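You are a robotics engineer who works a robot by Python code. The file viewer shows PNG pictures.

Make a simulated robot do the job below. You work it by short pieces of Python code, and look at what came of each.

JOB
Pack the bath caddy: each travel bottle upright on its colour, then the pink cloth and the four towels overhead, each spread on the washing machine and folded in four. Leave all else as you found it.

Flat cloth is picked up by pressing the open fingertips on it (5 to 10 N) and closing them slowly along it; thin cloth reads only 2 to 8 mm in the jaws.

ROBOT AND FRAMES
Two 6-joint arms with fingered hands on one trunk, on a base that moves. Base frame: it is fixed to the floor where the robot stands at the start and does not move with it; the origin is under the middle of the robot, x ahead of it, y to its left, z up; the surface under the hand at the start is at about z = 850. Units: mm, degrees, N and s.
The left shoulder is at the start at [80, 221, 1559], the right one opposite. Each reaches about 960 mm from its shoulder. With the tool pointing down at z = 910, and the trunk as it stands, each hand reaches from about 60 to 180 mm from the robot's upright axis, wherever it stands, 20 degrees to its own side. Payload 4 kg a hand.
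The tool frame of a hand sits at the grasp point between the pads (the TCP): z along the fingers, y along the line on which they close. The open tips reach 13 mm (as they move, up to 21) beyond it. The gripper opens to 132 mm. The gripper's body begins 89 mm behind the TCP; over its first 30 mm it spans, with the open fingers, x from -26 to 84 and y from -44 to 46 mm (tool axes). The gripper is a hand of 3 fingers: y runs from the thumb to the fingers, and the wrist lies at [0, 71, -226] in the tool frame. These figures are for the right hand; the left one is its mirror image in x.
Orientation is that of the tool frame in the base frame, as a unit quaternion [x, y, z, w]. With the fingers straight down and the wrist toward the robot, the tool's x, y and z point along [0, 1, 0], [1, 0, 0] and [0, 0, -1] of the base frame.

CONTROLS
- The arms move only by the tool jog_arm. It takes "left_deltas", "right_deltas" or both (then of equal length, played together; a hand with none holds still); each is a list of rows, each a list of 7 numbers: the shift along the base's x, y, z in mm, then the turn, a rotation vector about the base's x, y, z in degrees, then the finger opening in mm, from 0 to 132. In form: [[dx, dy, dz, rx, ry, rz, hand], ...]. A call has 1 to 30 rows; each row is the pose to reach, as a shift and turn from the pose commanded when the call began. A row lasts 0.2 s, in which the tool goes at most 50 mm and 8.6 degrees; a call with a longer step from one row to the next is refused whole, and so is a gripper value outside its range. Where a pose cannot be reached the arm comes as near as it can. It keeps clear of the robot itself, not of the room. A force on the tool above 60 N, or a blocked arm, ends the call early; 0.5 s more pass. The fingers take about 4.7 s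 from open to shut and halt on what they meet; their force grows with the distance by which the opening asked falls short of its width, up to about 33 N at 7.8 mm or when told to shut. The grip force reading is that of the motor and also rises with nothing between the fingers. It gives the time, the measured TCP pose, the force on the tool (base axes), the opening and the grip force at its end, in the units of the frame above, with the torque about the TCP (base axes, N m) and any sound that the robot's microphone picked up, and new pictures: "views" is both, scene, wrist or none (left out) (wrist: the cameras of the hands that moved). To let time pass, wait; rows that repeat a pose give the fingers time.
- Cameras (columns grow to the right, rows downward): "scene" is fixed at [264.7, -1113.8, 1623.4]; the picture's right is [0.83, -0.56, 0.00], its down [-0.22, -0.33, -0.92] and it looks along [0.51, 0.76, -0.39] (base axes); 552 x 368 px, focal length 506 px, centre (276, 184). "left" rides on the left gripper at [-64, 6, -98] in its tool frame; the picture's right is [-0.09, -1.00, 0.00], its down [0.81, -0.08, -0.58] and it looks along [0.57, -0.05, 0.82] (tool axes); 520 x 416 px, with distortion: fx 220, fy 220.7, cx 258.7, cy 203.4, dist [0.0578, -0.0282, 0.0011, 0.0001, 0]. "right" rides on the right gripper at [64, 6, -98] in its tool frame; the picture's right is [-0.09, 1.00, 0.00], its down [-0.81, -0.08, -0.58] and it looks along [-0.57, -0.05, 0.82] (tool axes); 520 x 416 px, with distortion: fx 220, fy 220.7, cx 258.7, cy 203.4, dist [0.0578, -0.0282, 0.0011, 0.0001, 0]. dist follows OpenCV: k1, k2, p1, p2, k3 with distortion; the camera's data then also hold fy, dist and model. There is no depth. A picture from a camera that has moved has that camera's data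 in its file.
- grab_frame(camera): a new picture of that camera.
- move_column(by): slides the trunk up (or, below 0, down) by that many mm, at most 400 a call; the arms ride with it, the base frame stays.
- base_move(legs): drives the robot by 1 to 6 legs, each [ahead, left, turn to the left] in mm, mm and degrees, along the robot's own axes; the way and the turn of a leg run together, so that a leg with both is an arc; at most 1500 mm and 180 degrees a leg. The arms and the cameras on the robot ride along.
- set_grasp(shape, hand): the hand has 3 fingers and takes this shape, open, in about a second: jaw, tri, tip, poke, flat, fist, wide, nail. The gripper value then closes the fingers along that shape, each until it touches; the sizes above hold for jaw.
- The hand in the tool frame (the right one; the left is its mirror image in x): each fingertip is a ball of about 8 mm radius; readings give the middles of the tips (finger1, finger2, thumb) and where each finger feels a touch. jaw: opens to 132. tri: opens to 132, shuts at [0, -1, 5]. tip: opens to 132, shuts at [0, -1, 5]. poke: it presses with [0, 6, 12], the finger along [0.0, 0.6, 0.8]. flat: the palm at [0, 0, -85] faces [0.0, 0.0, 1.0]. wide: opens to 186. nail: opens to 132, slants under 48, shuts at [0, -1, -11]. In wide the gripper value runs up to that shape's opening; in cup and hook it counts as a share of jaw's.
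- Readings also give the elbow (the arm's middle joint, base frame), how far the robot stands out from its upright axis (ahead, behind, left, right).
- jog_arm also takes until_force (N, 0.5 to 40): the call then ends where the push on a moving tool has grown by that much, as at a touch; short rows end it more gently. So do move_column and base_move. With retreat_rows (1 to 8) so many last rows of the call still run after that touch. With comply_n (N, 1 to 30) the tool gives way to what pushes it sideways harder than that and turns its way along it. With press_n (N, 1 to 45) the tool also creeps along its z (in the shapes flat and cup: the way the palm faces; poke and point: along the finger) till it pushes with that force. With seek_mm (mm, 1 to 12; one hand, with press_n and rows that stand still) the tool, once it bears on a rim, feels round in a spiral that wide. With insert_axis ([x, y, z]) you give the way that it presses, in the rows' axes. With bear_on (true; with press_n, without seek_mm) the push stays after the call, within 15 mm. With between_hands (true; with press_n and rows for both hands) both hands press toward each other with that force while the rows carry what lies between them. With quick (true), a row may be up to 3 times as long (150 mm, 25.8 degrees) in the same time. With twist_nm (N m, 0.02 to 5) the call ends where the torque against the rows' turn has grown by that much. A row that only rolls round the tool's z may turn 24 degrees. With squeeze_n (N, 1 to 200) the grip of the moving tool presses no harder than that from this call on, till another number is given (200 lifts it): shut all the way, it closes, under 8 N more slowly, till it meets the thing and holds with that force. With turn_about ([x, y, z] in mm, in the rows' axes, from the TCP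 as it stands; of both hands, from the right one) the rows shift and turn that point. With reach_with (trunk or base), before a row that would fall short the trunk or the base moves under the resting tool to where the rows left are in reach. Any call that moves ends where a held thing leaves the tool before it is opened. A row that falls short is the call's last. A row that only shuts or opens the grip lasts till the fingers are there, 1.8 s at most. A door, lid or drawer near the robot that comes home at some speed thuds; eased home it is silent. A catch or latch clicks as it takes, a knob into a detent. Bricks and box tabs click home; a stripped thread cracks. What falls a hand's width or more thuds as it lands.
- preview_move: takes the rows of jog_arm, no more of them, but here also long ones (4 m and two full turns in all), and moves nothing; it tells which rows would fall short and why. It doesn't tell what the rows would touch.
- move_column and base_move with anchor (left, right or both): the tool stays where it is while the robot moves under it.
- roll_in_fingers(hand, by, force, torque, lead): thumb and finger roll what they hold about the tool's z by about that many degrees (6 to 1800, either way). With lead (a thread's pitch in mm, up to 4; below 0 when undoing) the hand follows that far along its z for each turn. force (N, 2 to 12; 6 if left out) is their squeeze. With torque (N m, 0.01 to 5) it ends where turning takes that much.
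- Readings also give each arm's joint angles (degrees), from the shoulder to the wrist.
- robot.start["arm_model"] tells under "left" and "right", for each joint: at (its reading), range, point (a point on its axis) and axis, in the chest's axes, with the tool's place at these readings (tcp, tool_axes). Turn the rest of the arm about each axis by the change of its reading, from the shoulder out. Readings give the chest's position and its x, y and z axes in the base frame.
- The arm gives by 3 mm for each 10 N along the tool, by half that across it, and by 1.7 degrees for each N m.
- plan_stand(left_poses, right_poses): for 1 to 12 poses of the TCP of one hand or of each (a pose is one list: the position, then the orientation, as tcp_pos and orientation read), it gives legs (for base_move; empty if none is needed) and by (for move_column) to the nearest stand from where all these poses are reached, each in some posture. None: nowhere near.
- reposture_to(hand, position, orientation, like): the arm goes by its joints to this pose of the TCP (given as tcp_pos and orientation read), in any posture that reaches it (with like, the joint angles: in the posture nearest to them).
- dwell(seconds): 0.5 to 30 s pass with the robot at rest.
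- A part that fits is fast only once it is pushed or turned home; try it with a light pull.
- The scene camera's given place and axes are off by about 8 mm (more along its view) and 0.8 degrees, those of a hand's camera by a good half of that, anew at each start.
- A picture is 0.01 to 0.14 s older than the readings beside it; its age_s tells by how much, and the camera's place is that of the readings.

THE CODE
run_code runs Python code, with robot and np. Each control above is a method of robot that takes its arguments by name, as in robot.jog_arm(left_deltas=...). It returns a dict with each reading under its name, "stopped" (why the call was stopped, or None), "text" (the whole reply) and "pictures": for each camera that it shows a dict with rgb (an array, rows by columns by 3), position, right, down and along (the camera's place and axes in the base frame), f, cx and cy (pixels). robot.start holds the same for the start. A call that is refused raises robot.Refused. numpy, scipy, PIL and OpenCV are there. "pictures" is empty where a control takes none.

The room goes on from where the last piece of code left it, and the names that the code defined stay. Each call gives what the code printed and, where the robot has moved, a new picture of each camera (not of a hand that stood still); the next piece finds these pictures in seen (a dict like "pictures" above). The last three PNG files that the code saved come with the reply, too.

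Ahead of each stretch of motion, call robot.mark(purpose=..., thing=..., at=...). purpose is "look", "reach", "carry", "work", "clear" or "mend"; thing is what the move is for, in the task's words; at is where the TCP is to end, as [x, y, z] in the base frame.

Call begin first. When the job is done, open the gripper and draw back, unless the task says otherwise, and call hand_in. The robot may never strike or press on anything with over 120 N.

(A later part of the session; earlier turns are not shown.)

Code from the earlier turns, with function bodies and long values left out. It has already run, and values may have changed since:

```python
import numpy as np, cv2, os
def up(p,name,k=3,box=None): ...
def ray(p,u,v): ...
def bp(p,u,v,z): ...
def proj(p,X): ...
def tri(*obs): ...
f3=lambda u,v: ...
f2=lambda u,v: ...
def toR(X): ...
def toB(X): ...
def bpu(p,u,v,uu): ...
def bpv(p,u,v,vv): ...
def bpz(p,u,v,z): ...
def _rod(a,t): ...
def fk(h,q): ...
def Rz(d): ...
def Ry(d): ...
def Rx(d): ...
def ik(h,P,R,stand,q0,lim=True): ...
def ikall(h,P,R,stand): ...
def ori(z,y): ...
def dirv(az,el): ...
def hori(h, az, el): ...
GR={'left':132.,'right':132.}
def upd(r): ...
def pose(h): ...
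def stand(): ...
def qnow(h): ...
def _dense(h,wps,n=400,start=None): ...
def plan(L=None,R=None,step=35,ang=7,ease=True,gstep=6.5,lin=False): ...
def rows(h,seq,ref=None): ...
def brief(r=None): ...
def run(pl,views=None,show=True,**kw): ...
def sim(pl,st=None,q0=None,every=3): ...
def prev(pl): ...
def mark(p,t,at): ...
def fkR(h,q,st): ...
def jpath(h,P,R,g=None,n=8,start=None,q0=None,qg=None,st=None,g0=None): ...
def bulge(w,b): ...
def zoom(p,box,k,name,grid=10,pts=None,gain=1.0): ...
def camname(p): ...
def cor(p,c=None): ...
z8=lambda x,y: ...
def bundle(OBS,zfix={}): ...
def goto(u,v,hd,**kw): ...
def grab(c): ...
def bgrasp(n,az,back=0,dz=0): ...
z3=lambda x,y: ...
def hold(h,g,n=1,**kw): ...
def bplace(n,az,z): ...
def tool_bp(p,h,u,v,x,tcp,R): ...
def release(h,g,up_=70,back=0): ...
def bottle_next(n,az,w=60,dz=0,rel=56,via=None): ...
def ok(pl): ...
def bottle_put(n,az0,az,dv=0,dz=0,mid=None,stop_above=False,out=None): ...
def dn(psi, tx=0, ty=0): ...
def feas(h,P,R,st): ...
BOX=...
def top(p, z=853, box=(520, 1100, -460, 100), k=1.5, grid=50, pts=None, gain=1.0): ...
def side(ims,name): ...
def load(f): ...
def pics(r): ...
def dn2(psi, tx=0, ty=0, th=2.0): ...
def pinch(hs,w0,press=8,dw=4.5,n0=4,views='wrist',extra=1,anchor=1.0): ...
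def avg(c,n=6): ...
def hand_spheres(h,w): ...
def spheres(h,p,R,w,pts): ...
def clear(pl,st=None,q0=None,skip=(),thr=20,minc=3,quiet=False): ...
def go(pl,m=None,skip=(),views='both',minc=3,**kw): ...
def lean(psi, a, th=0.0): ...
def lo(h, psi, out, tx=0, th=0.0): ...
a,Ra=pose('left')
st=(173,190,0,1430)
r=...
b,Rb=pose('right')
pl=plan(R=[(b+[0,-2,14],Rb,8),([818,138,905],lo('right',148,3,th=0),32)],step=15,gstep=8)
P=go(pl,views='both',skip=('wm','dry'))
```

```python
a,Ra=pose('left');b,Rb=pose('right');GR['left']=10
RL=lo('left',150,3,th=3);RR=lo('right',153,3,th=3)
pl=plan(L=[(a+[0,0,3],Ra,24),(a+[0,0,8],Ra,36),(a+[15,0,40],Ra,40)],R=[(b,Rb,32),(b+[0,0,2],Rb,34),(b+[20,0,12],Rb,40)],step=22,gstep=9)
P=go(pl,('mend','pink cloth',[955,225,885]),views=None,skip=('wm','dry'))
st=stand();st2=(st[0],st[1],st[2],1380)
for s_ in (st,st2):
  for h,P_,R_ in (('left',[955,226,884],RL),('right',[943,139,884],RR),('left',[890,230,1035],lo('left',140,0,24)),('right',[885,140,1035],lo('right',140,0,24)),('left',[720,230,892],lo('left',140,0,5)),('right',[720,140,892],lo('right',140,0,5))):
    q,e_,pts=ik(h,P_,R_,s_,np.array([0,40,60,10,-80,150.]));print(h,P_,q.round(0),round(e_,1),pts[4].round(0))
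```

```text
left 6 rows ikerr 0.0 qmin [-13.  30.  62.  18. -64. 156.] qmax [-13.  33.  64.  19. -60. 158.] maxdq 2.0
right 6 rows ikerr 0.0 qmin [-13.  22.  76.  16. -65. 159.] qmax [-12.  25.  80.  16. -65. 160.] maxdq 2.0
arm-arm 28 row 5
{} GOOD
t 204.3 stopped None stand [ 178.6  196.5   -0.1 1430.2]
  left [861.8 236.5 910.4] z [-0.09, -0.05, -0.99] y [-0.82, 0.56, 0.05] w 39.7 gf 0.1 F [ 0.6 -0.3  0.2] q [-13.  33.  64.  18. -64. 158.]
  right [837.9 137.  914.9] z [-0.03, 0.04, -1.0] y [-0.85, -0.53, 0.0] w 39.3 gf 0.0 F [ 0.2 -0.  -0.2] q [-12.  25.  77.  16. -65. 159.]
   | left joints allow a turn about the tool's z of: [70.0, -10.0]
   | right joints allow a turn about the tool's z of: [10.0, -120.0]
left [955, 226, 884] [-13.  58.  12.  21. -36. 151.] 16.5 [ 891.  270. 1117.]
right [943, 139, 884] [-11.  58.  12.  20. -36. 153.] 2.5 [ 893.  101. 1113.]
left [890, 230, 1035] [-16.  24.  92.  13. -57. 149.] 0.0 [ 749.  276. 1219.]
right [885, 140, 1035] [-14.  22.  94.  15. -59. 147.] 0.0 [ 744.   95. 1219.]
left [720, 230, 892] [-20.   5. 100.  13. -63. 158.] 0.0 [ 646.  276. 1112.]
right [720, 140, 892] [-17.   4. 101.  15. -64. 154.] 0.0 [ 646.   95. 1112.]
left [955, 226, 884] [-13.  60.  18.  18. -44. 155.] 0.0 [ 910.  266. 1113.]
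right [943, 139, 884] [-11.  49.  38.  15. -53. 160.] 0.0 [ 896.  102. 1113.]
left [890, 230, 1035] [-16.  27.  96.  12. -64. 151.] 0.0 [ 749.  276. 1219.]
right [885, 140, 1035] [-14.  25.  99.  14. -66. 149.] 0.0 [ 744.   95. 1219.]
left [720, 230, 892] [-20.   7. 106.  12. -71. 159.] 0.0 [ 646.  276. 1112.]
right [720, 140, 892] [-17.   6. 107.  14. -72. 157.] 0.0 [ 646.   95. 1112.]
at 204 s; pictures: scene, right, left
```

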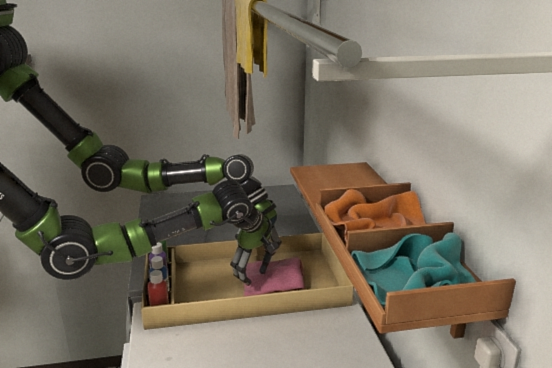

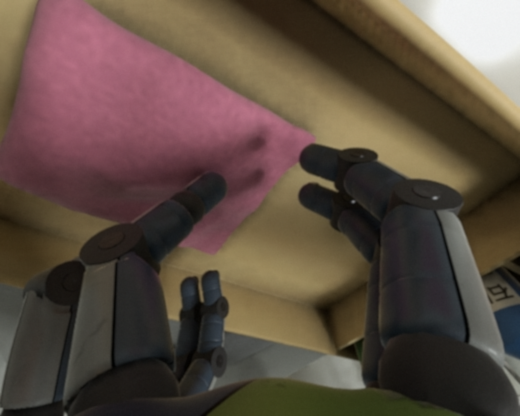

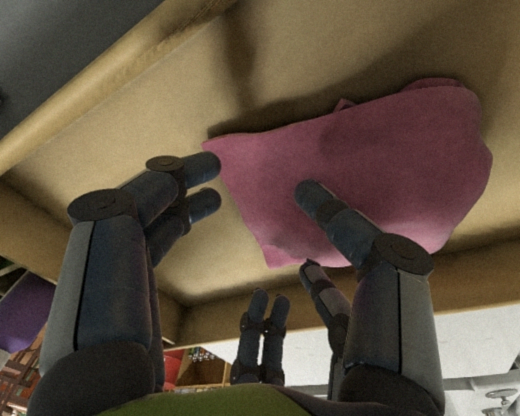

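```python
r=upd(robot.move_column(by=-85,anchor='both'));brief(r)
RL=lo('left',150,3,2,th=4);RR=lo('right',152,3,2,th=4)
pl=plan(L=[([915,232,916],RL,42),([960,227,912],RL,42)],R=[([900,138,916],RR,42),([950,138,912],RR,42)],step=25)
P=go(pl,skip=('wm','dry'),minc=-2)
if P:
    side([top(P[h],z=880,box=(800,1040,60,300),k=3,gain=1.5,grid=20,pts=[(960,227),(950,138)]) for h in ('left','right')],'c.png')
```

```text
t 206.2 stopped None stand [ 178.6  196.5   -0.1 1347. ]
  left [862.3 236.2 911.2] z [-0.09, -0.05, -0.99] y [-0.83, 0.56, 0.05] w 39.3 gf 0.0 F [ 0.5 -0.2  0.3] q [-13.  35.  75.  17. -76. 162.]
  right [838.2 137.3 915.7] z [-0.02, 0.04, -1.0] y [-0.85, -0.53, -0.0] w 39.3 gf 0.0 F [0.4 0.4 0. ] q [-12.  28.  87.  15. -77. 163.]
left 6 rows ikerr 0.0 qmin [-14.  36.  39.  13. -75. 160.] qmax [-13.  54.  72.  16. -58. 163.] maxdq 10.0
right 6 rows ikerr 0.0 qmin [-12.  30.  48.  12. -76. 161.] qmax [-11.  49.  83.  14. -62. 164.] maxdq 9.0
arm-arm 15 row 5
{('left', 'shelf'): (7, 'row', 5, 'sph', 18), ('right', 'shelf'): (-5, 'row', 5, 'sph', 18), ('right', 'brL'): (19, 'row', 5, 'sph', 16)} NOT CLEAR
NOT RUN
at 206 s; pictures: scene
```

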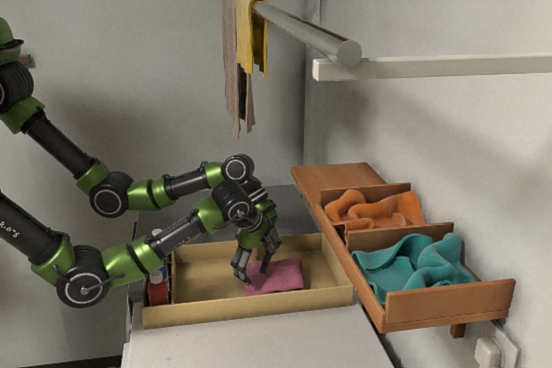

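```python
RL=lo('left',150,0,2,th=3);RR=lo('right',152,0,2,th=3)
pl=plan(L=[([915,232,915],RL,42),([958,228,908],RL,42)],R=[([900,137,915],RR,42),([948,137,908],RR,42)],step=25)
P=go(pl,skip=('wm','dry'),minc=2)
if P:
    side([top(P[h],z=880,box=(800,1040,60,300),k=3,gain=1.5,grid=20,pts=[(958,228),(948,137)]) for h in ('left','right')],'c.png')
```

```text
left 6 rows ikerr 0.0 qmin [-14.  36.  44.  10. -74. 161.] qmax [-13.  51.  73.  16. -58. 163.] maxdq 9.0
right 6 rows ikerr 0.0 qmin [-13.  30.  52.  10. -76. 162.] qmax [-12.  47.  83.  14. -61. 164.] maxdq 8.0
arm-arm 9 row 5
{('left', 'shelf'): (10, 'row', 5, 'sph', 18), ('right', 'shelf'): (7, 'row', 5, 'sph', 18)} GOOD
t 208.7 stopped None stand [ 178.6  196.5   -0.1 1347. ]
  left [956.9 228.  907.6] z [-0.01, 0.03, -1.0] y [-0.87, 0.5, 0.02] w 40.7 gf 0.1 F [ 0.1  0.2 -0.3] q [-14.  50.  46.  10. -59. 162.]
  right [947.9 136.7 907.2] z [-0.01, -0.02, -1.0] y [-0.88, -0.47, 0.02] w 40.9 gf 0.1 F [-0.3  0.7 -0.5] q [-12.  46.  54.  11. -62. 162.]
   | left joints allow a turn about the tool's z of: [40.0, 0.0]
   | right joints allow a turn about the tool's z of: [0.0, -50.0]
at 209 s; pictures: scene, right, left, c.png
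```

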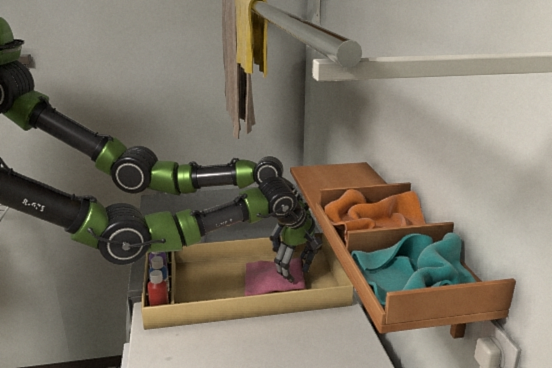

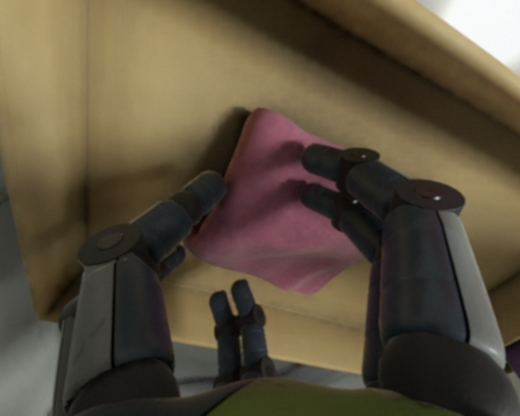

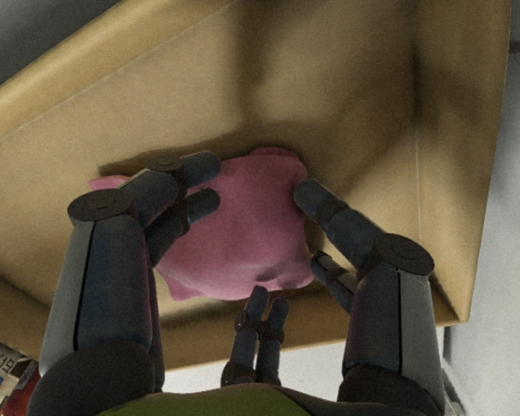

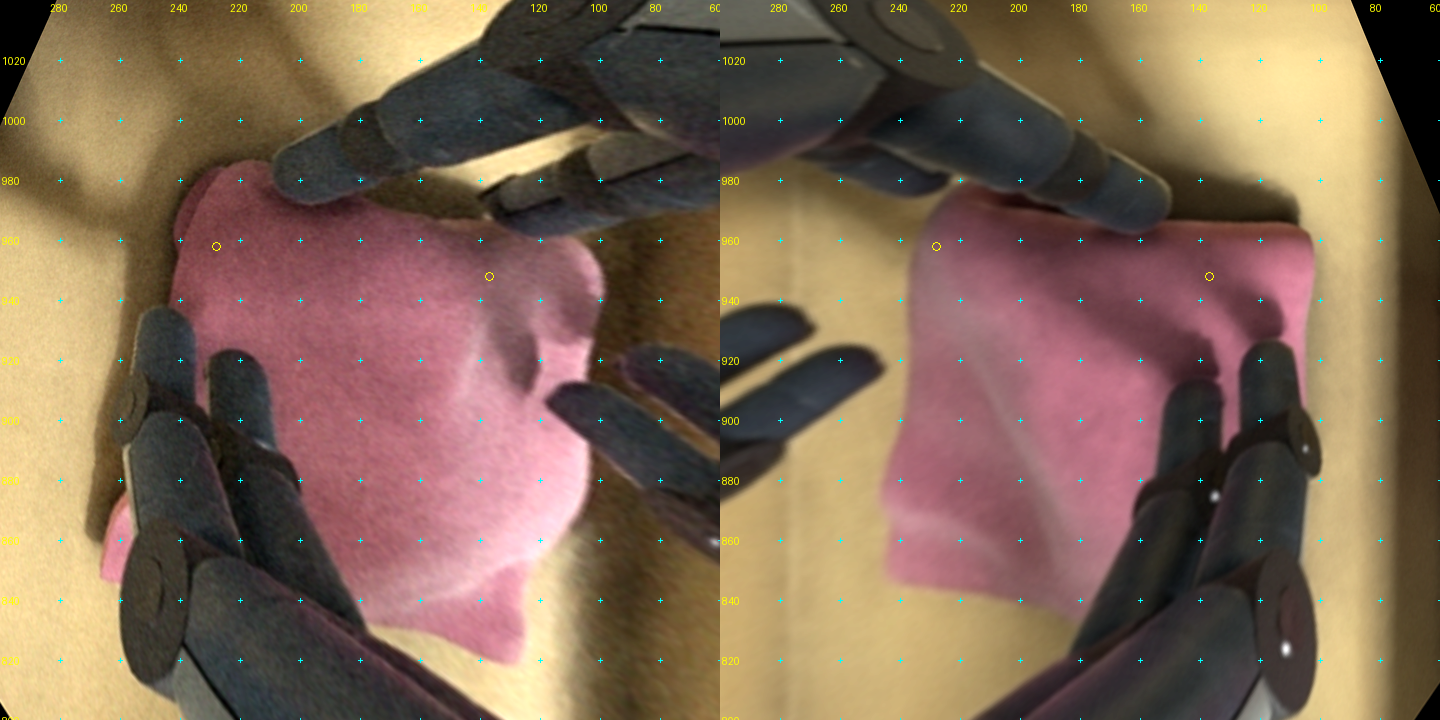

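```python
pl=plan(L=[([966,219,893],RL,42)],R=[([953,129,893],RR,42)],step=10)
P=go(pl,skip=('wm','dry'),minc=2,views=None)
if P is not None:
    r=pinch(['left','right'],42,press=6,anchor=0,n0=5,views='both');P=pics(r)
    zoom(P['left'],(150,80,400,330),4,'a.png',grid=0,gain=1.7);zoom(P['right'],(150,80,400,330),4,'b.png',grid=0,gain=1.7)
```

```text
left 2 rows ikerr 0.0 qmin [-15.  52.  34.  11. -55. 160.] qmax [-14.  55.  40.  11. -52. 161.] maxdq 6.0
right 2 rows ikerr 0.0 qmin [-12.  47.  48.  11. -60. 160.] qmax [-11.  48.  50.  11. -58. 161.] maxdq 2.0
arm-arm 9 row 1
{('left', 'shelf'): (3, 'row', 1, 'sph', 18), ('right', 'shelf'): (6, 'row', 0, 'sph', 18)} GOOD
t 209.8 stopped None stand [ 178.6  196.5   -0.1 1347. ]
  left [966.4 218.6 893.4] z [-0.01, 0.03, -1.0] y [-0.86, 0.5, 0.02] w 40.7 gf 0.0 F [ 0.3 -0.3 -0.5] q [-15.  54.  36.  11. -53. 160.]
  right [952.9 129.3 893. ] z [-0.02, -0.03, -1.0] y [-0.88, -0.47, 0.03] w 40.9 gf 0.0 F [-0.4  0.5  0.3] q [-11.  47.  49.  11. -60. 161.]
   | left joints allow a turn about the tool's z of: [20.0, 0.0]
   | right joints allow a turn about the tool's z of: [10.0, -40.0]
t 216.0 stopped None stand [ 178.6  196.5   -0.1 1347. ]
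  left [965.9 219.5 875. ] z [-0.01, 0.03, -1.0] y [-0.86, 0.51, 0.02] w 16.1 gf 32.9 F [-1.   0.3  5.3] q [-14.  56.  30.  12. -48. 159.]
  right [952.9 128.  877.1] z [-0.02, -0.03, -1.0] y [-0.88, -0.47, 0.03] w 17.1 gf 32.7 F [-1.7  0.2  6.2] q [-11.  48.  45.  12. -56. 160.]
   | left joints allow a turn about the tool's z of: [10.0, 0.0]
   | right joints allow a turn about the tool's z of: [10.0, -40.0]
left tips [[-12.0, 9.7, 4.1], [12.1, 10.7, 1.9], [-0.3, -10.0, 0.8]]
right tips [[11.9, 10.1, 4.0], [-12.8, 10.9, 2.8], [0.4, -9.8, 0.0]]
at 216 s; pictures: scene, right, left, a.png, b.png
```

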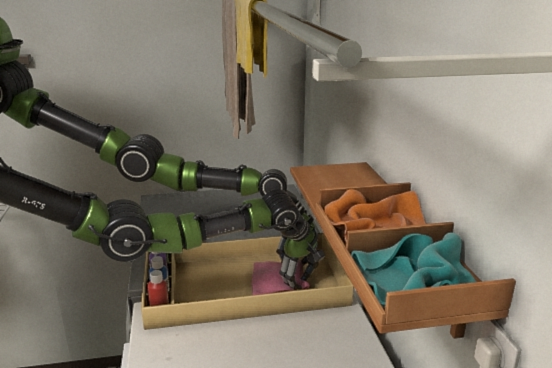

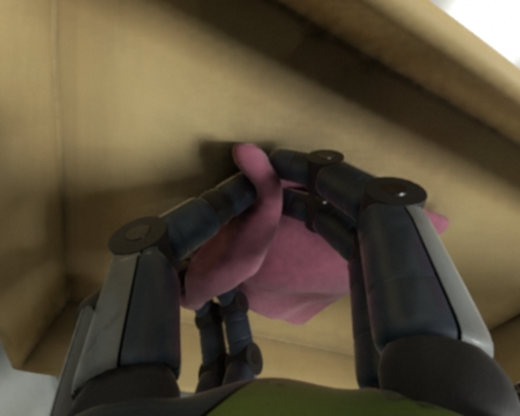

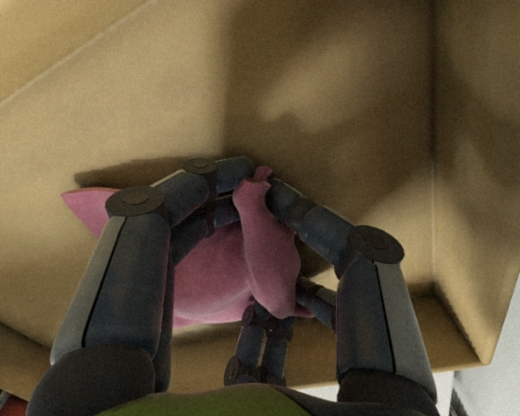

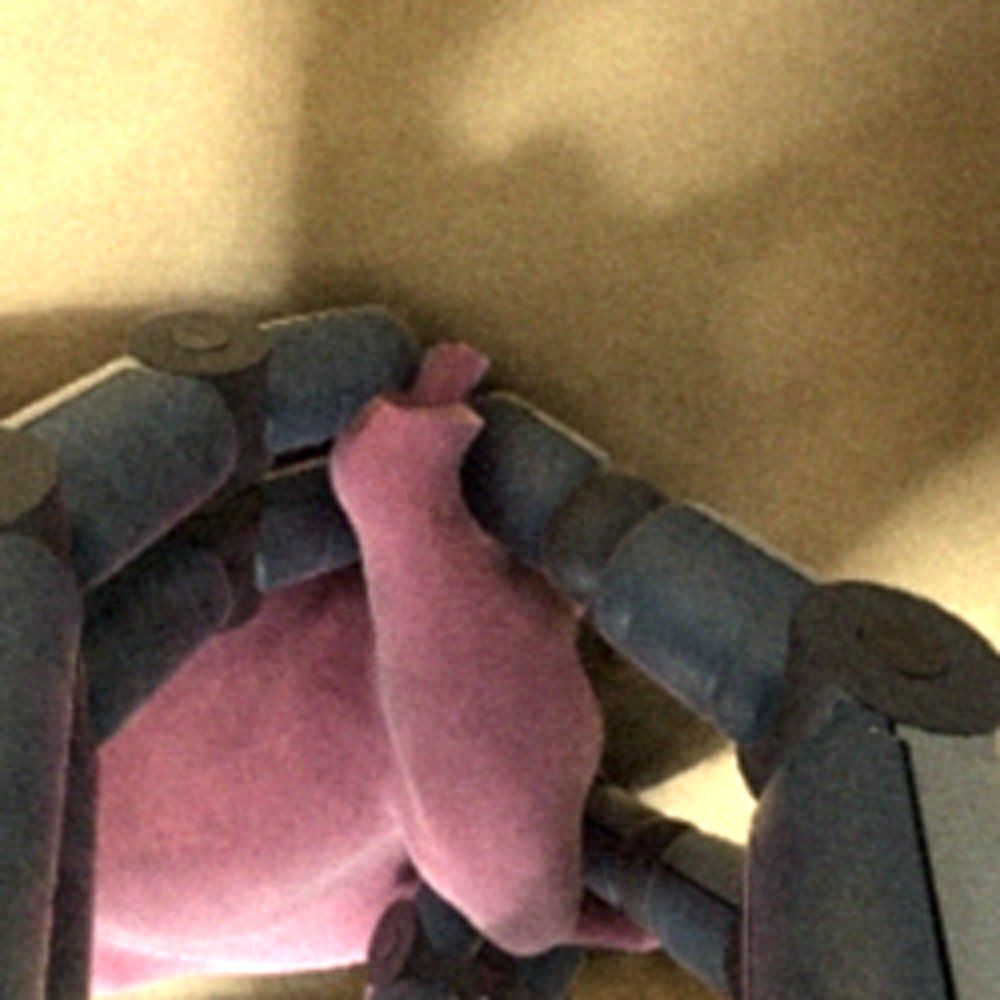

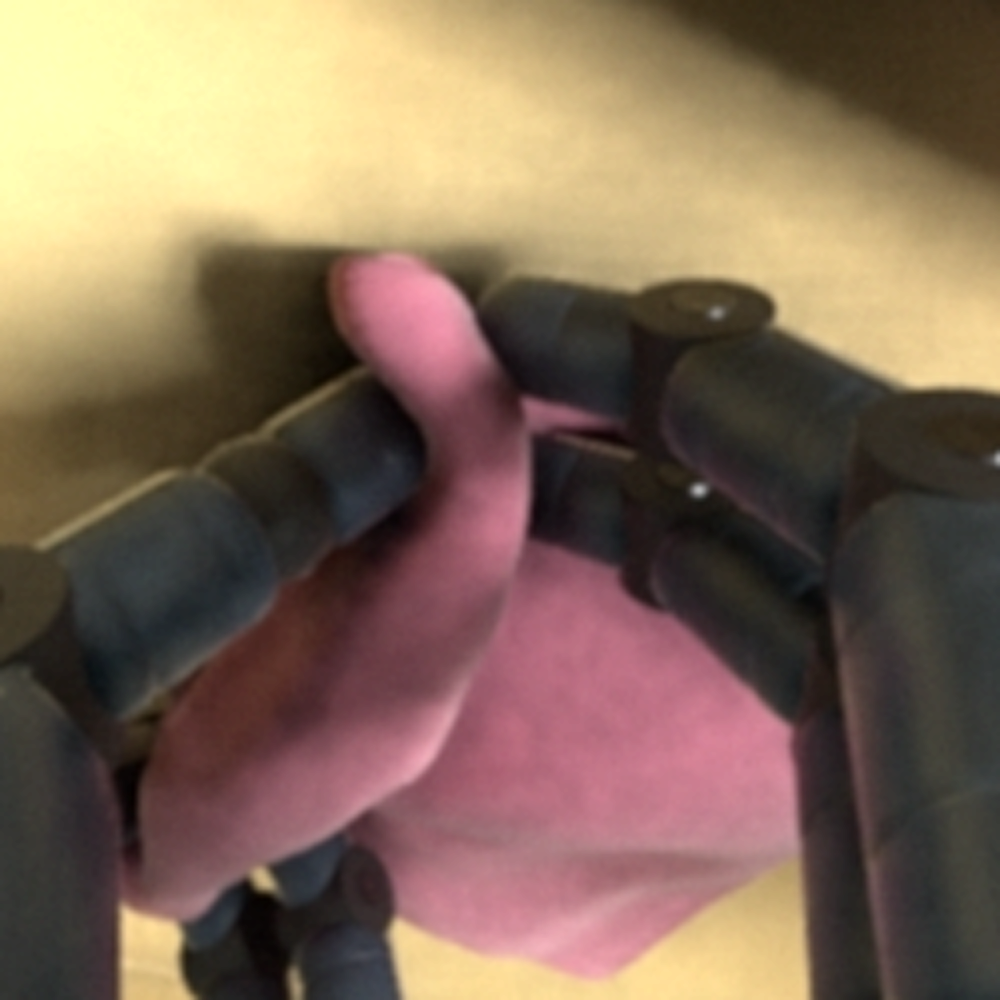

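```python
W=[(945,900,4,148,93,5),(905,965,14,144,98,2),(875,1040,22,140,102,0)]
pl=plan(L=[([u+du,180+sp/2,z],lo('left',ps,0,t)) for u,z,t,ps,sp,du in W],R=[([u-du,180-sp/2,z],lo('right',ps,0,t)) for u,z,t,ps,sp,du in W],step=20)
P=go(pl,('mend','pink cloth',[875,231,1040]),skip=('wm','dry'),minc=0)
if P: zoom(avg('scene'),(200,180,340,320),7,'a.png',grid=0,gain=1.3)
```

```text
left 11 rows ikerr 0.0 qmin [-16.  29.  40.  11. -73. 153.] qmax [-14.  51. 101.  13. -52. 159.] maxdq 13.0
right 11 rows ikerr 0.0 qmin [-13.  28.  50.  13. -74. 151.] qmax [-11.  45. 103.  15. -58. 158.] maxdq 9.0
arm-arm 12 row 0
{('left', 'shelf'): (19, 'row', 0, 'sph', 18), ('left', 'taupe'): (3, 'row', 6, 'sph', 18), ('right', 'shelf'): (19, 'row', 0, 'sph', 18)} GOOD
t 218.7 stopped None stand [ 178.6  196.5   -0.1 1347. ]
  left [ 873.6  230.6 1036.7] z [0.38, 0.0, -0.93] y [-0.71, 0.64, -0.29] w 14.6 gf 33.5 F [ 0.1 -2.9 -2.1] q [-16.  28. 102.  11. -73. 154.]
  right [ 873.9  129.7 1036.6] z [0.38, -0.0, -0.93] y [-0.71, -0.64, -0.29] w 15.8 gf 33.5 F [-0.1  3.5 -0.3] q [-13.  28. 103.  14. -74. 151.]
   | left joints allow a turn about the tool's z of: [80.0, -10.0]
   | right joints allow a turn about the tool's z of: [20.0, -80.0]
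at 220 s; pictures: scene, right, left, a.png
```

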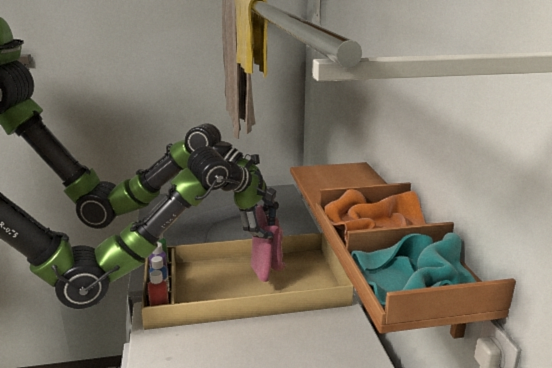

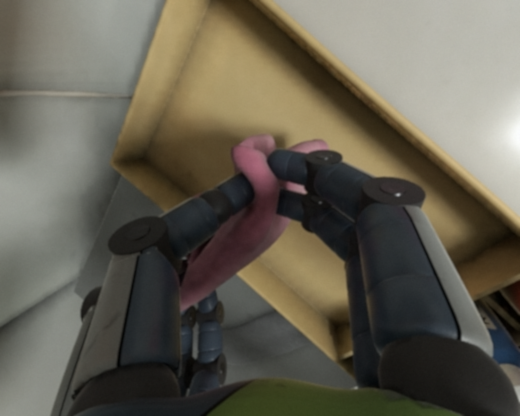

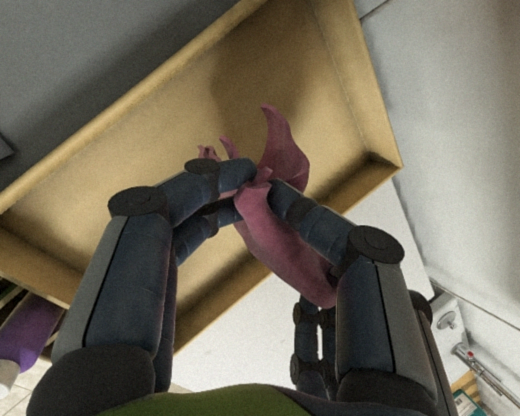

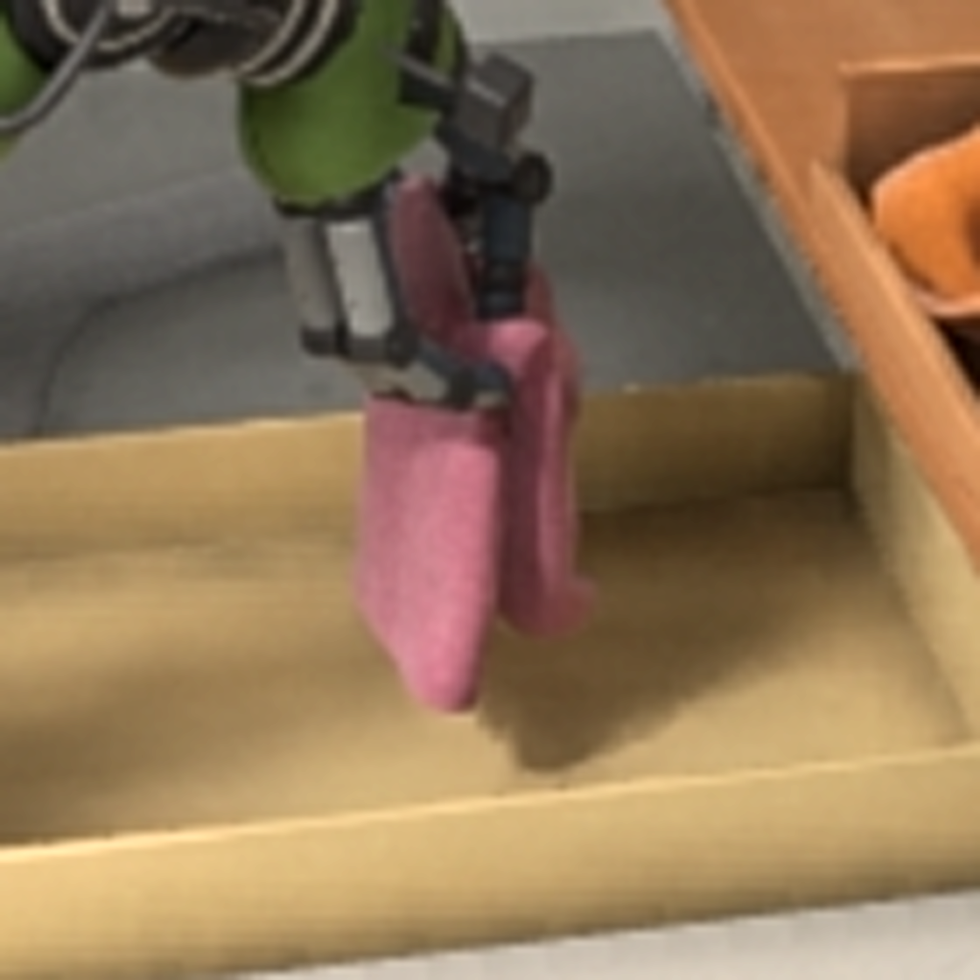

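```python
W=[(888,1012,24,98),(868,997,24,97),(808,982,22,97),(758,947,18,97),(726,912,14,97),(706,888,12,97)]
pl=plan(L=[([u,184+sp/2,z],lo('left',142,0,t)) for u,z,t,sp in W],R=[([u,184-sp/2,z],lo('right',142,0,t)) for u,z,t,sp in W],step=17)
P=go(pl,('mend','pink cloth',[706,232,888]),skip=('wm','dry'),minc=0)
if P: zoom(avg('scene'),(150,210,290,320),7,'a.png',grid=0,gain=1.3)
```

```text
left 17 rows ikerr 0.0 qmin [-22.   2.  98.   7. -70. 153.] qmax [-16.  28. 115.  11. -65. 162.] maxdq 4.0
right 17 rows ikerr 0.0 qmin [-19.   1.  99.  10. -72. 151.] qmax [-13.  27. 117.  14. -66. 158.] maxdq 4.0
arm-arm 16 row 3
{('left', 'taupe'): (17, 'row', 0, 'sph', 17), ('left', 'cadF'): (12, 'row', 16, 'sph', 8), ('left', 'bottles'): (12, 'row', 16, 'sph', 9), ('right', 'cadF'): (12, 'row', 16, 'sph', 3), ('right', 'bottles'): (12, 'row', 16, 'sph', 4)} GOOD
t 225.3 stopped None stand [ 178.6  196.5   -0.1 1347. ]
  left [707.6 233.  887.9] z [0.21, 0.0, -0.98] y [-0.77, 0.61, -0.16] w 14.1 gf 32.9 F [ 0.5 -1.  -0.4] q [-22.   2. 115.   7. -68. 162.]
  right [706.6 134.9 888.3] z [0.21, 0.0, -0.98] y [-0.77, -0.61, -0.17] w 15.6 gf 33.0 F [0.6 1.6 0.2] q [-18.   1. 117.  10. -68. 158.]
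   | left joints allow a turn about the tool's z of: [80.0, 0.0]
   | right joints allow a turn about the tool's z of: [10.0, -80.0]
at 225 s; pictures: scene, right, left, a.png
```

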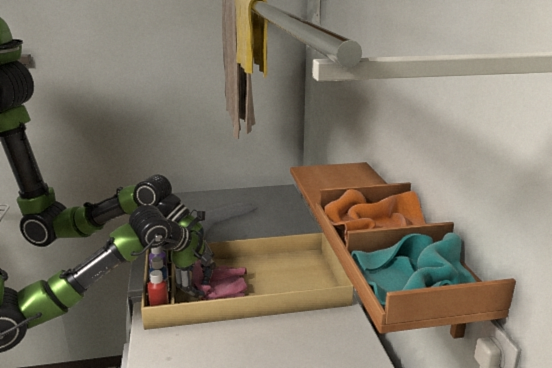

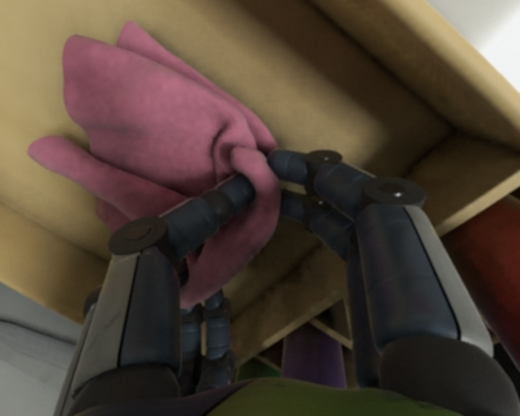

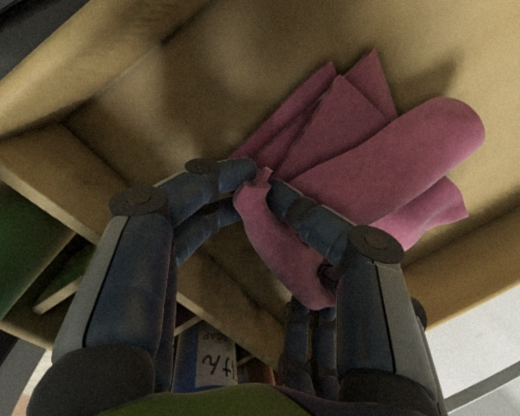

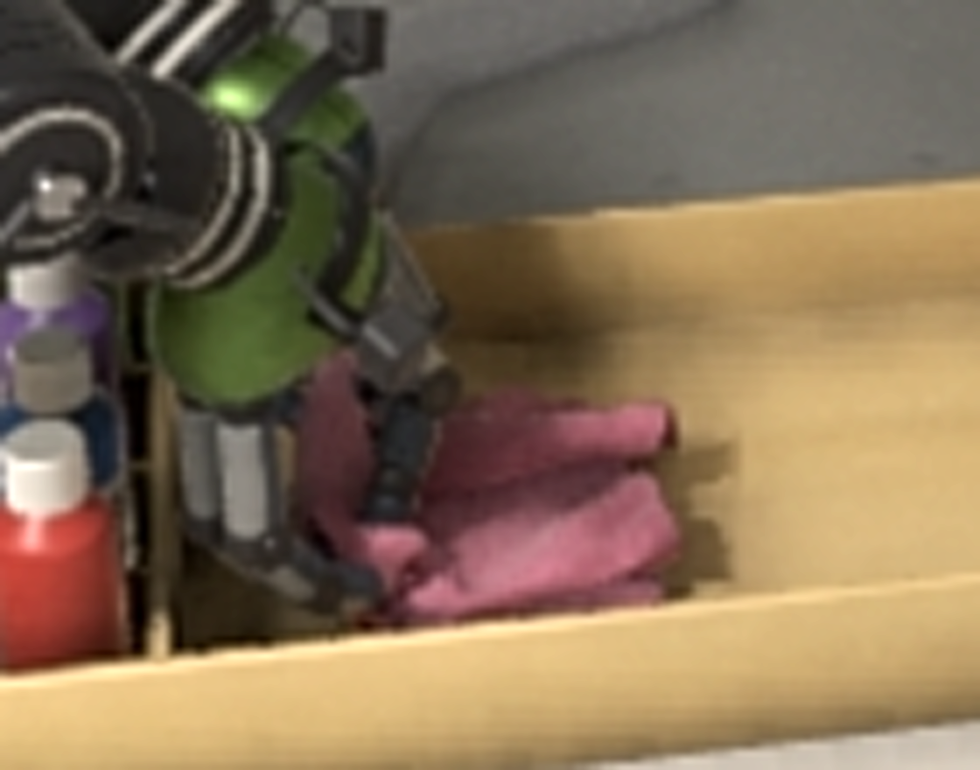

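```python
a,Ra=pose('left');b,Rb=pose('right');GR['left']=12;GR['right']=12
pl=plan(L=[(a+[2,3,1],Ra,26),(a+[6,8,10],Ra,36),(a+[20,22,50],Ra,40),([755,275,975],lo('left',140,0,8),44)],R=[(b+[2,-3,1],Rb,26),(b+[6,-8,10],Rb,36),(b+[20,-22,50],Rb,40),([755,92,975],lo('right',140,0,8),44)],step=22,gstep=8)
P=go(pl,('clear','pink cloth',[755,275,975]),skip=('wm','dry'),minc=0)
if P: side([top(P[h],z=872,box=(640,900,60,320),k=3,gain=1.5,grid=20) for h in ('left','right')],'c.png');zoom(avg('scene'),(150,230,290,320),7,'a.png',grid=0,gain=1.3)
```

```text
left 9 rows ikerr 0.0 qmin [-22.   2. 115.   7. -87. 157.] qmax [-13.  16. 118.  15. -68. 162.] maxdq 4.0
right 9 rows ikerr 0.0 qmin [-19.   1. 116.  10. -88. 154.] qmax [-10.  15. 119.  18. -68. 158.] maxdq 5.0
arm-arm 15 row 0
{('left', 'cadF'): (12, 'row', 0, 'sph', 8), ('left', 'bottles'): (14, 'row', 0, 'sph', 9), ('right', 'cadF'): (11, 'row', 0, 'sph', 3), ('right', 'bottles'): (13, 'row', 0, 'sph', 4)} GOOD
t 227.7 stopped None stand [ 178.6  196.5   -0.1 1347. ]
  left [754.5 275.  974.9] z [0.14, -0.0, -0.99] y [-0.76, 0.64, -0.11] w 42.4 gf 0.0 F [-0.1 -0.  -0.3] q [-13.  16. 115.  16. -87. 157.]
  right [754.8  92.1 974.5] z [0.14, 0.0, -0.99] y [-0.76, -0.65, -0.11] w 42.4 gf 0.0 F [-0.1  0.6 -0.5] q [-10.  15. 116.  18. -88. 154.]
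   | left joints allow a turn about the tool's z of: [60.0, -10.0]
   | right joints allow a turn about the tool's z of: [20.0, -50.0]
at 228 s; pictures: scene, right, left, c.png, a.png
```

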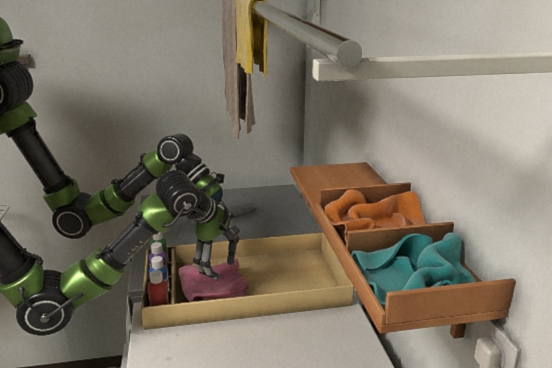

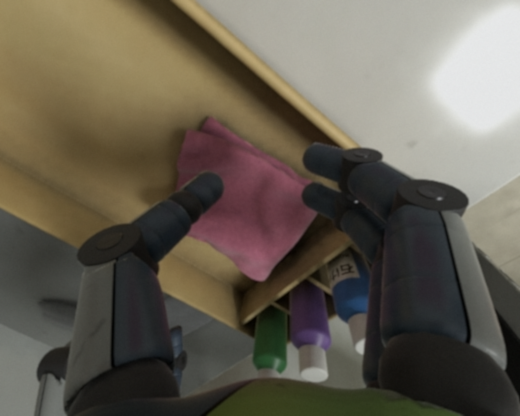

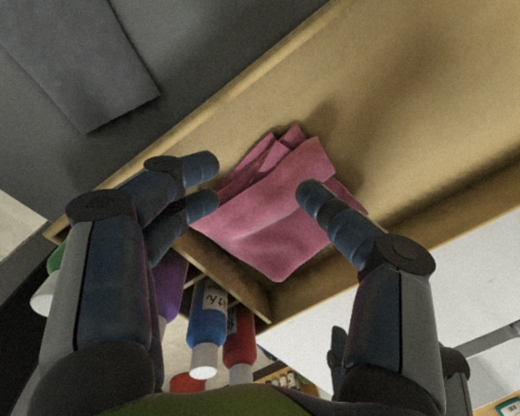

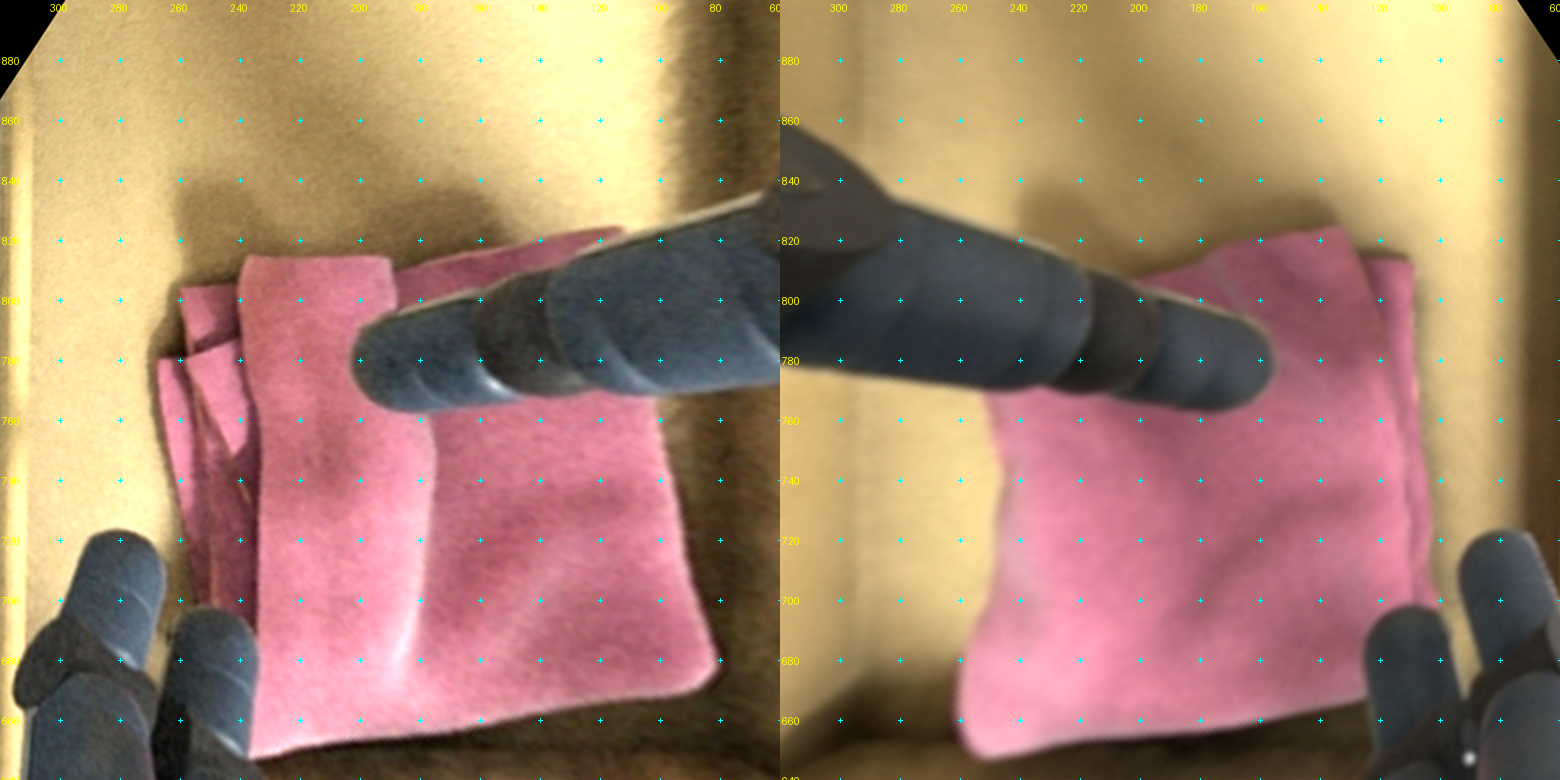

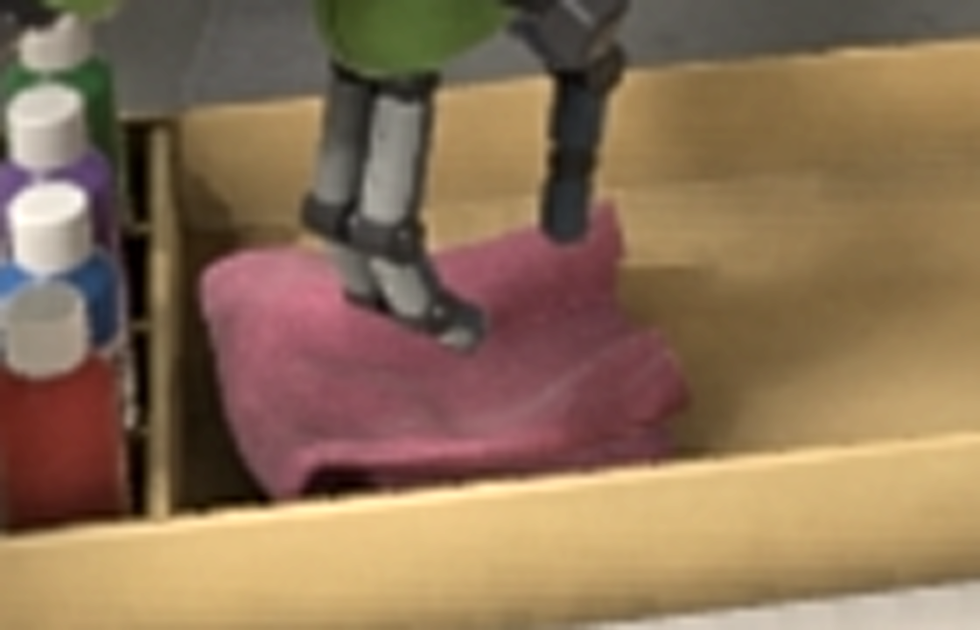

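```python
La=avg('left');Sa=avg('scene')
zoom(La,(180,105,380,295),6,'a.png',gain=1.4)
X,e=tri((cor(La),317,136),(cor(Sa),150+610/7-.5,230+203/7-.5));print(toR(X),e)
X,e=tri((cor(La),367,213),(cor(Sa),150+690/7-.5,230+397/7-.5));print(toR(X),e)
```

```text
[810.1 247.  894. ] [1.1, 1.1]
[821.9 127.6 884.6] [0.6, 0.6]
at 228 s; pictures: a.png
```

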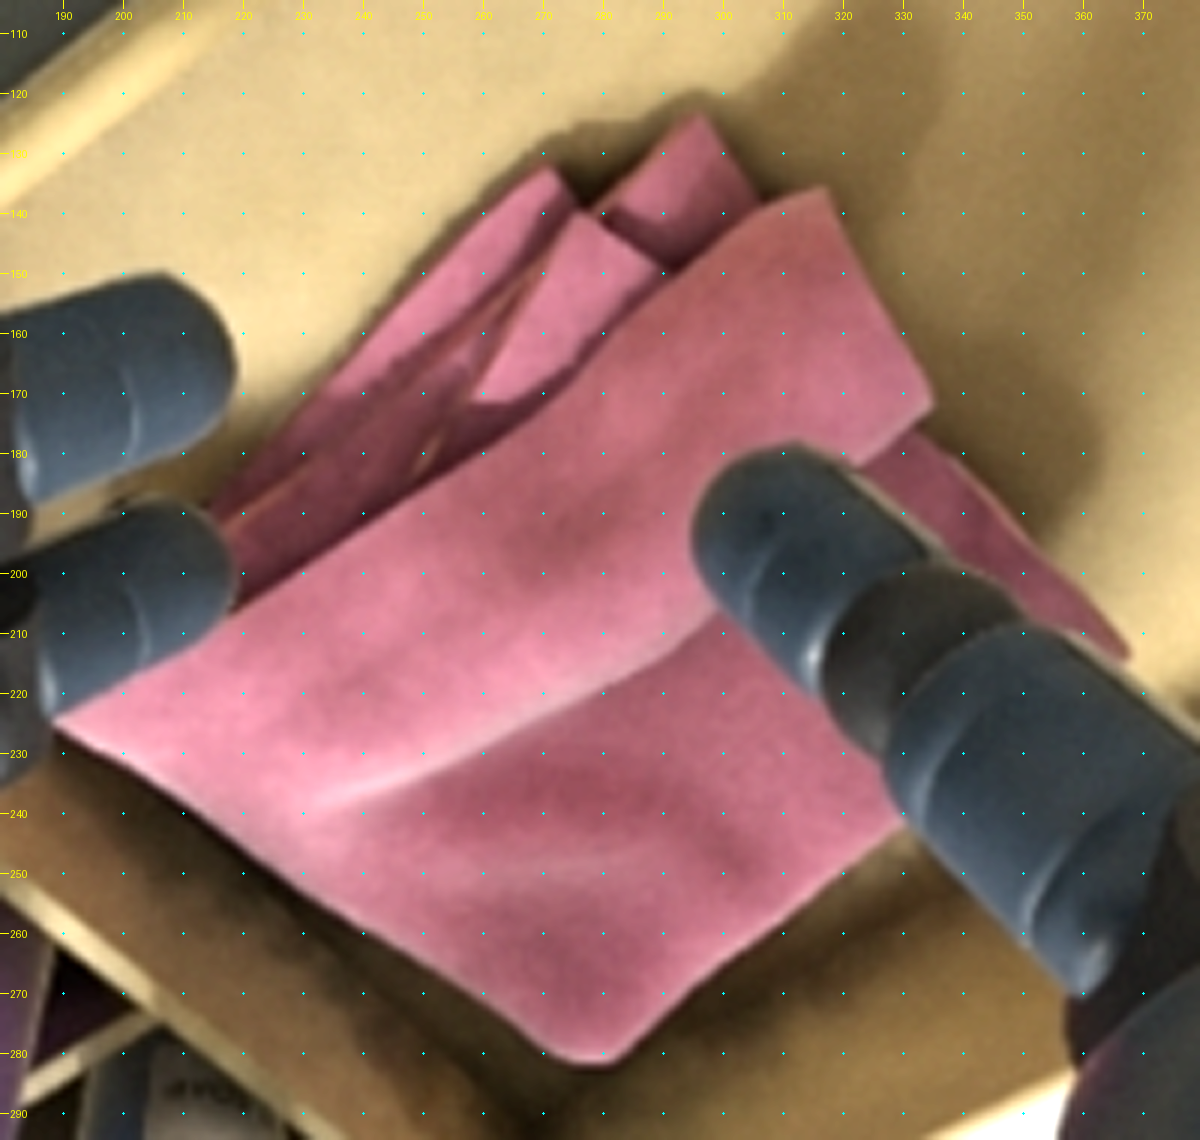

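```python
def upo(h,el,yin=0,rin=0):
    # thumb below; fingers at elevation el; yin: fingers turned inward within the plane of the jaws; rin: roll
    R=ori(dirv(0,el),dirv(0,el+90));sg=1 if h=='right' else -1
    return R@Ry(sg*yin)@Rz(sg*rin)
print(np.round(upo('right',60,15)[:,2],2).tolist(),np.round(upo('left',60,15)[:,2],2).tolist())
BOX['pink']=([655,105,850],[825,268,896])
for h,v in (('left',238),('right',55)):
    for P_,el,yin in (([835,v,1445],60,15),([835,v,1380],60,15),([720,v,1330],35,20),([640,v,1330],10,15),([700,v,1200],-30,15)):
        q,e_,pts=ik(h,P_,upo(h,el,yin),stand(),np.array([0,20,110,20,-40,0.]));print(h,P_,el,q.round(0),round(e_,1),pts[2].round(0),pts[4].round(0))
pl=plan(L=bulge(jpath('left',[715,275,1340],upo('left',35,25),30,qg=[0,0,130,20,-50,0]),[-20,0,30]),R=bulge(jpath('right',[715,45,1340],upo('right',35,25),30,qg=[0,0,130,20,-50,0]),[-20,0,30]),ang=8)
sim(pl);print(clear(pl),ok(pl))
```

```text
[0.48, 0.26, 0.84] [0.48, -0.26, 0.84]
left [835, 238, 1445] 60 [-16.  26. 120.  -7. -38.  -9.] 0.0 [ 452.  360. 1029.] [ 665.  296. 1292.]
left [835, 238, 1380] 60 [-16.  19. 117.  -9. -28.  -7.] 0.0 [ 412.  372. 1006.] [ 665.  296. 1227.]
left [720, 238, 1330] 35 [-22.   6. 147.  -8. -70.  -8.] 0.0 [331. 388. 979.] [ 506.  315. 1266.]
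left [640, 238, 1330] 10 [ -43.   26.  148.  -34. -116.    0.] 70.9 [ 404.  281. 1027.] [ 456.  230. 1364.]
left [700, 238, 1200] -30 [ -23.    9.  143.    3. -116.   14.] 94.8 [349. 379. 983.] [ 524.  303. 1270.]
right [835, 55, 1445] 60 [ -3.  25. 123.  14. -40. -21.] 0.0 [ 450.  -15. 1023.] [ 665.   -3. 1292.]
right [835, 55, 1380] 60 [ -3.  17. 120.  18. -30. -26.] 0.0 [ 406.  -17. 1001.] [ 665.   -3. 1227.]
right [720, 55, 1330] 35 [ -0.   4. 148.  17. -69. -19.] 10.5 [322. -24. 976.] [ 516.  -24. 1260.]
right [640, 55, 1330] 10 [   0.   26.  148.   19. -116.   -4.] 113.4 [ 459.  -25. 1029.] [ 530.  -26. 1365.]
right [700, 55, 1200] -30 [  -5.    4.  148.   14. -116.    4.] 101.3 [325. -19. 977.] [ 517.   -4. 1262.]
left 25 rows
   0 [758. 281. 982.] q [-13.  15. 116.  15. -87. 153.] err 0.0 dq 4 elb [392. 386. 996.] wr [ 665.  322. 1195.]
   3 [ 776.  308. 1026.] q [-13.  14. 122.  14. -87. 132.] err 0.0 dq 7 elb [387. 388. 994.] wr [ 641.  328. 1219.]
   6 [ 792.  328. 1082.] q [-13.  14. 128.  13. -87. 110.] err 0.0 dq 7 elb [384. 389. 993.] wr [ 617.  335. 1240.]
   9 [ 802.  337. 1143.] q [-13.  14. 133.  12. -87.  88.] err 0.0 dq 7 elb [381. 389. 992.] wr [ 595.  340. 1258.]
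   12 [ 803.  337. 1204.] q [-12.  13. 137.  11. -86.  66.] err 0.0 dq 7 elb [379. 391. 991.] wr [ 576.  347. 1270.]
   15 [ 792.  328. 1259.] q [-12.  12. 141.  11. -83.  44.] err 0.0 dq 7 elb [374. 393. 989.] wr [ 558.  353. 1277.]
   18 [ 773.  311. 1300.] q [-12.  11. 144.  10. -80.  22.] err 0.0 dq 7 elb [365. 396. 987.] wr [ 543.  359. 1279.]
   21 [ 747.  291. 1327.] q [-11.   9. 146.   9. -76.   0.] err 0.0 dq 7 elb [354. 399. 983.] wr [ 527.  365. 1279.]
   23 [ 721.  278. 1338.] q [-11.   8. 148.   9. -74. -15.] err 6.5 dq 8 elb [345. 401. 981.] wr [ 518.  369. 1277.]
   24 [ 715.  275. 1340.] q [-10.   7. 148.   9. -72. -18.] err 10.4 dq 3 elb [343. 402. 980.] wr [ 517.  370. 1275.]
right 25 rows
   0 [759.  85. 982.] q [-10.  15. 117.  18. -88. 150.] err 0.0 dq 4 elb [390.  -3. 995.] wr [ 666.   43. 1195.]
   3 [ 778.   49. 1026.] q [ -8.  14. 123.  19. -88. 128.] err 0.0 dq 7 elb [386.  -8. 993.] wr [ 644.   27. 1219.]
   6 [ 795.   21. 1081.] q [ -6.  14. 129.  20. -88. 106.] err 0.0 dq 7 elb [384. -12. 992.] wr [ 621.   11. 1240.]
   9 [ 805.    3. 1142.] q [ -4.  13. 134.  21. -88.  84.] err 0.0 dq 7 elb [382. -17. 991.] wr [ 599.   -3. 1258.]
   12 [ 807.   -3. 1204.] q [ -2.  13. 138.  22. -87.  62.] err 0.0 dq 7 elb [379. -21. 990.] wr [ 580.  -16. 1270.]
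   15 [ 796.   -2. 1258.] q [  1.  12. 141.  24. -85.  40.] err 0.0 dq 8 elb [374. -26. 989.] wr [ 562.  -29. 1277.]
   18 [ 776.   10. 1300.] q [  3.  11. 144.  25. -82.  17.] err 0.0 dq 7 elb [365. -30. 986.] wr [ 546.  -39. 1279.]
   21 [ 749.   28. 1328.] q [  5.   9. 146.  26. -78.  -6.] err 0.0 dq 8 elb [354. -32. 983.] wr [ 530.  -47. 1279.]
   23 [ 722.   42. 1338.] q [  6.   7. 148.  26. -76. -22.] err 7.9 dq 8 elb [345. -34. 981.] wr [ 520.  -52. 1277.]
   24 [ 715.   45. 1340.] q [  6.   7. 148.  27. -74. -25.] err 11.8 dq 4 elb [343. -34. 980.] wr [ 519.  -54. 1275.]
left 25 rows ikerr 10.4 qmin [-13.   7. 116.   9. -87. -18.] qmax [-10.  15. 148.  15. -72. 153.] maxdq 8.0
right 25 rows ikerr 11.8 qmin [-10.   7. 117.  18. -88. -25.] qmax [  6.  15. 148.  27. -74. 150.] maxdq 8.0
arm-arm 96 row 0
{('left', 'taupe'): (5, 'row', 12, 'sph', 0)} NOT CLEAR
left hand would fall short: row 23, 24, 25 (row 23: joint 3 at its end (1 is at the shoulder); short by 8.0 mm and 4.0 degrees; the last pose is in reach with the trunk moved by 50.0 mm; with reach_with the robot looks for a place from which the rows are in reach)
right hand would fall short: row 23, 24, 25 (row 23: joint 3 at its end (1 is at the shoulder); short by 10.0 mm and 4.0 degrees; the last pose is in reach with the trunk moved by 100.0 mm; with reach_with the robot looks for a place from which the rows are in reach)
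left fingertips at the last pose, as now bent (base frame): [[744.0, -38.0, 1364.0], [761.0, -21.0, 1370.0], [785.0, -43.0, 1317.0]]
right fingertips at the last pose, as now bent (base frame): [[663.0, -225.0, 1365.0], [662.0, -248.0, 1371.0], [695.0, -250.0, 1318.0]]
False False
at 228 s; pictures: scene
```

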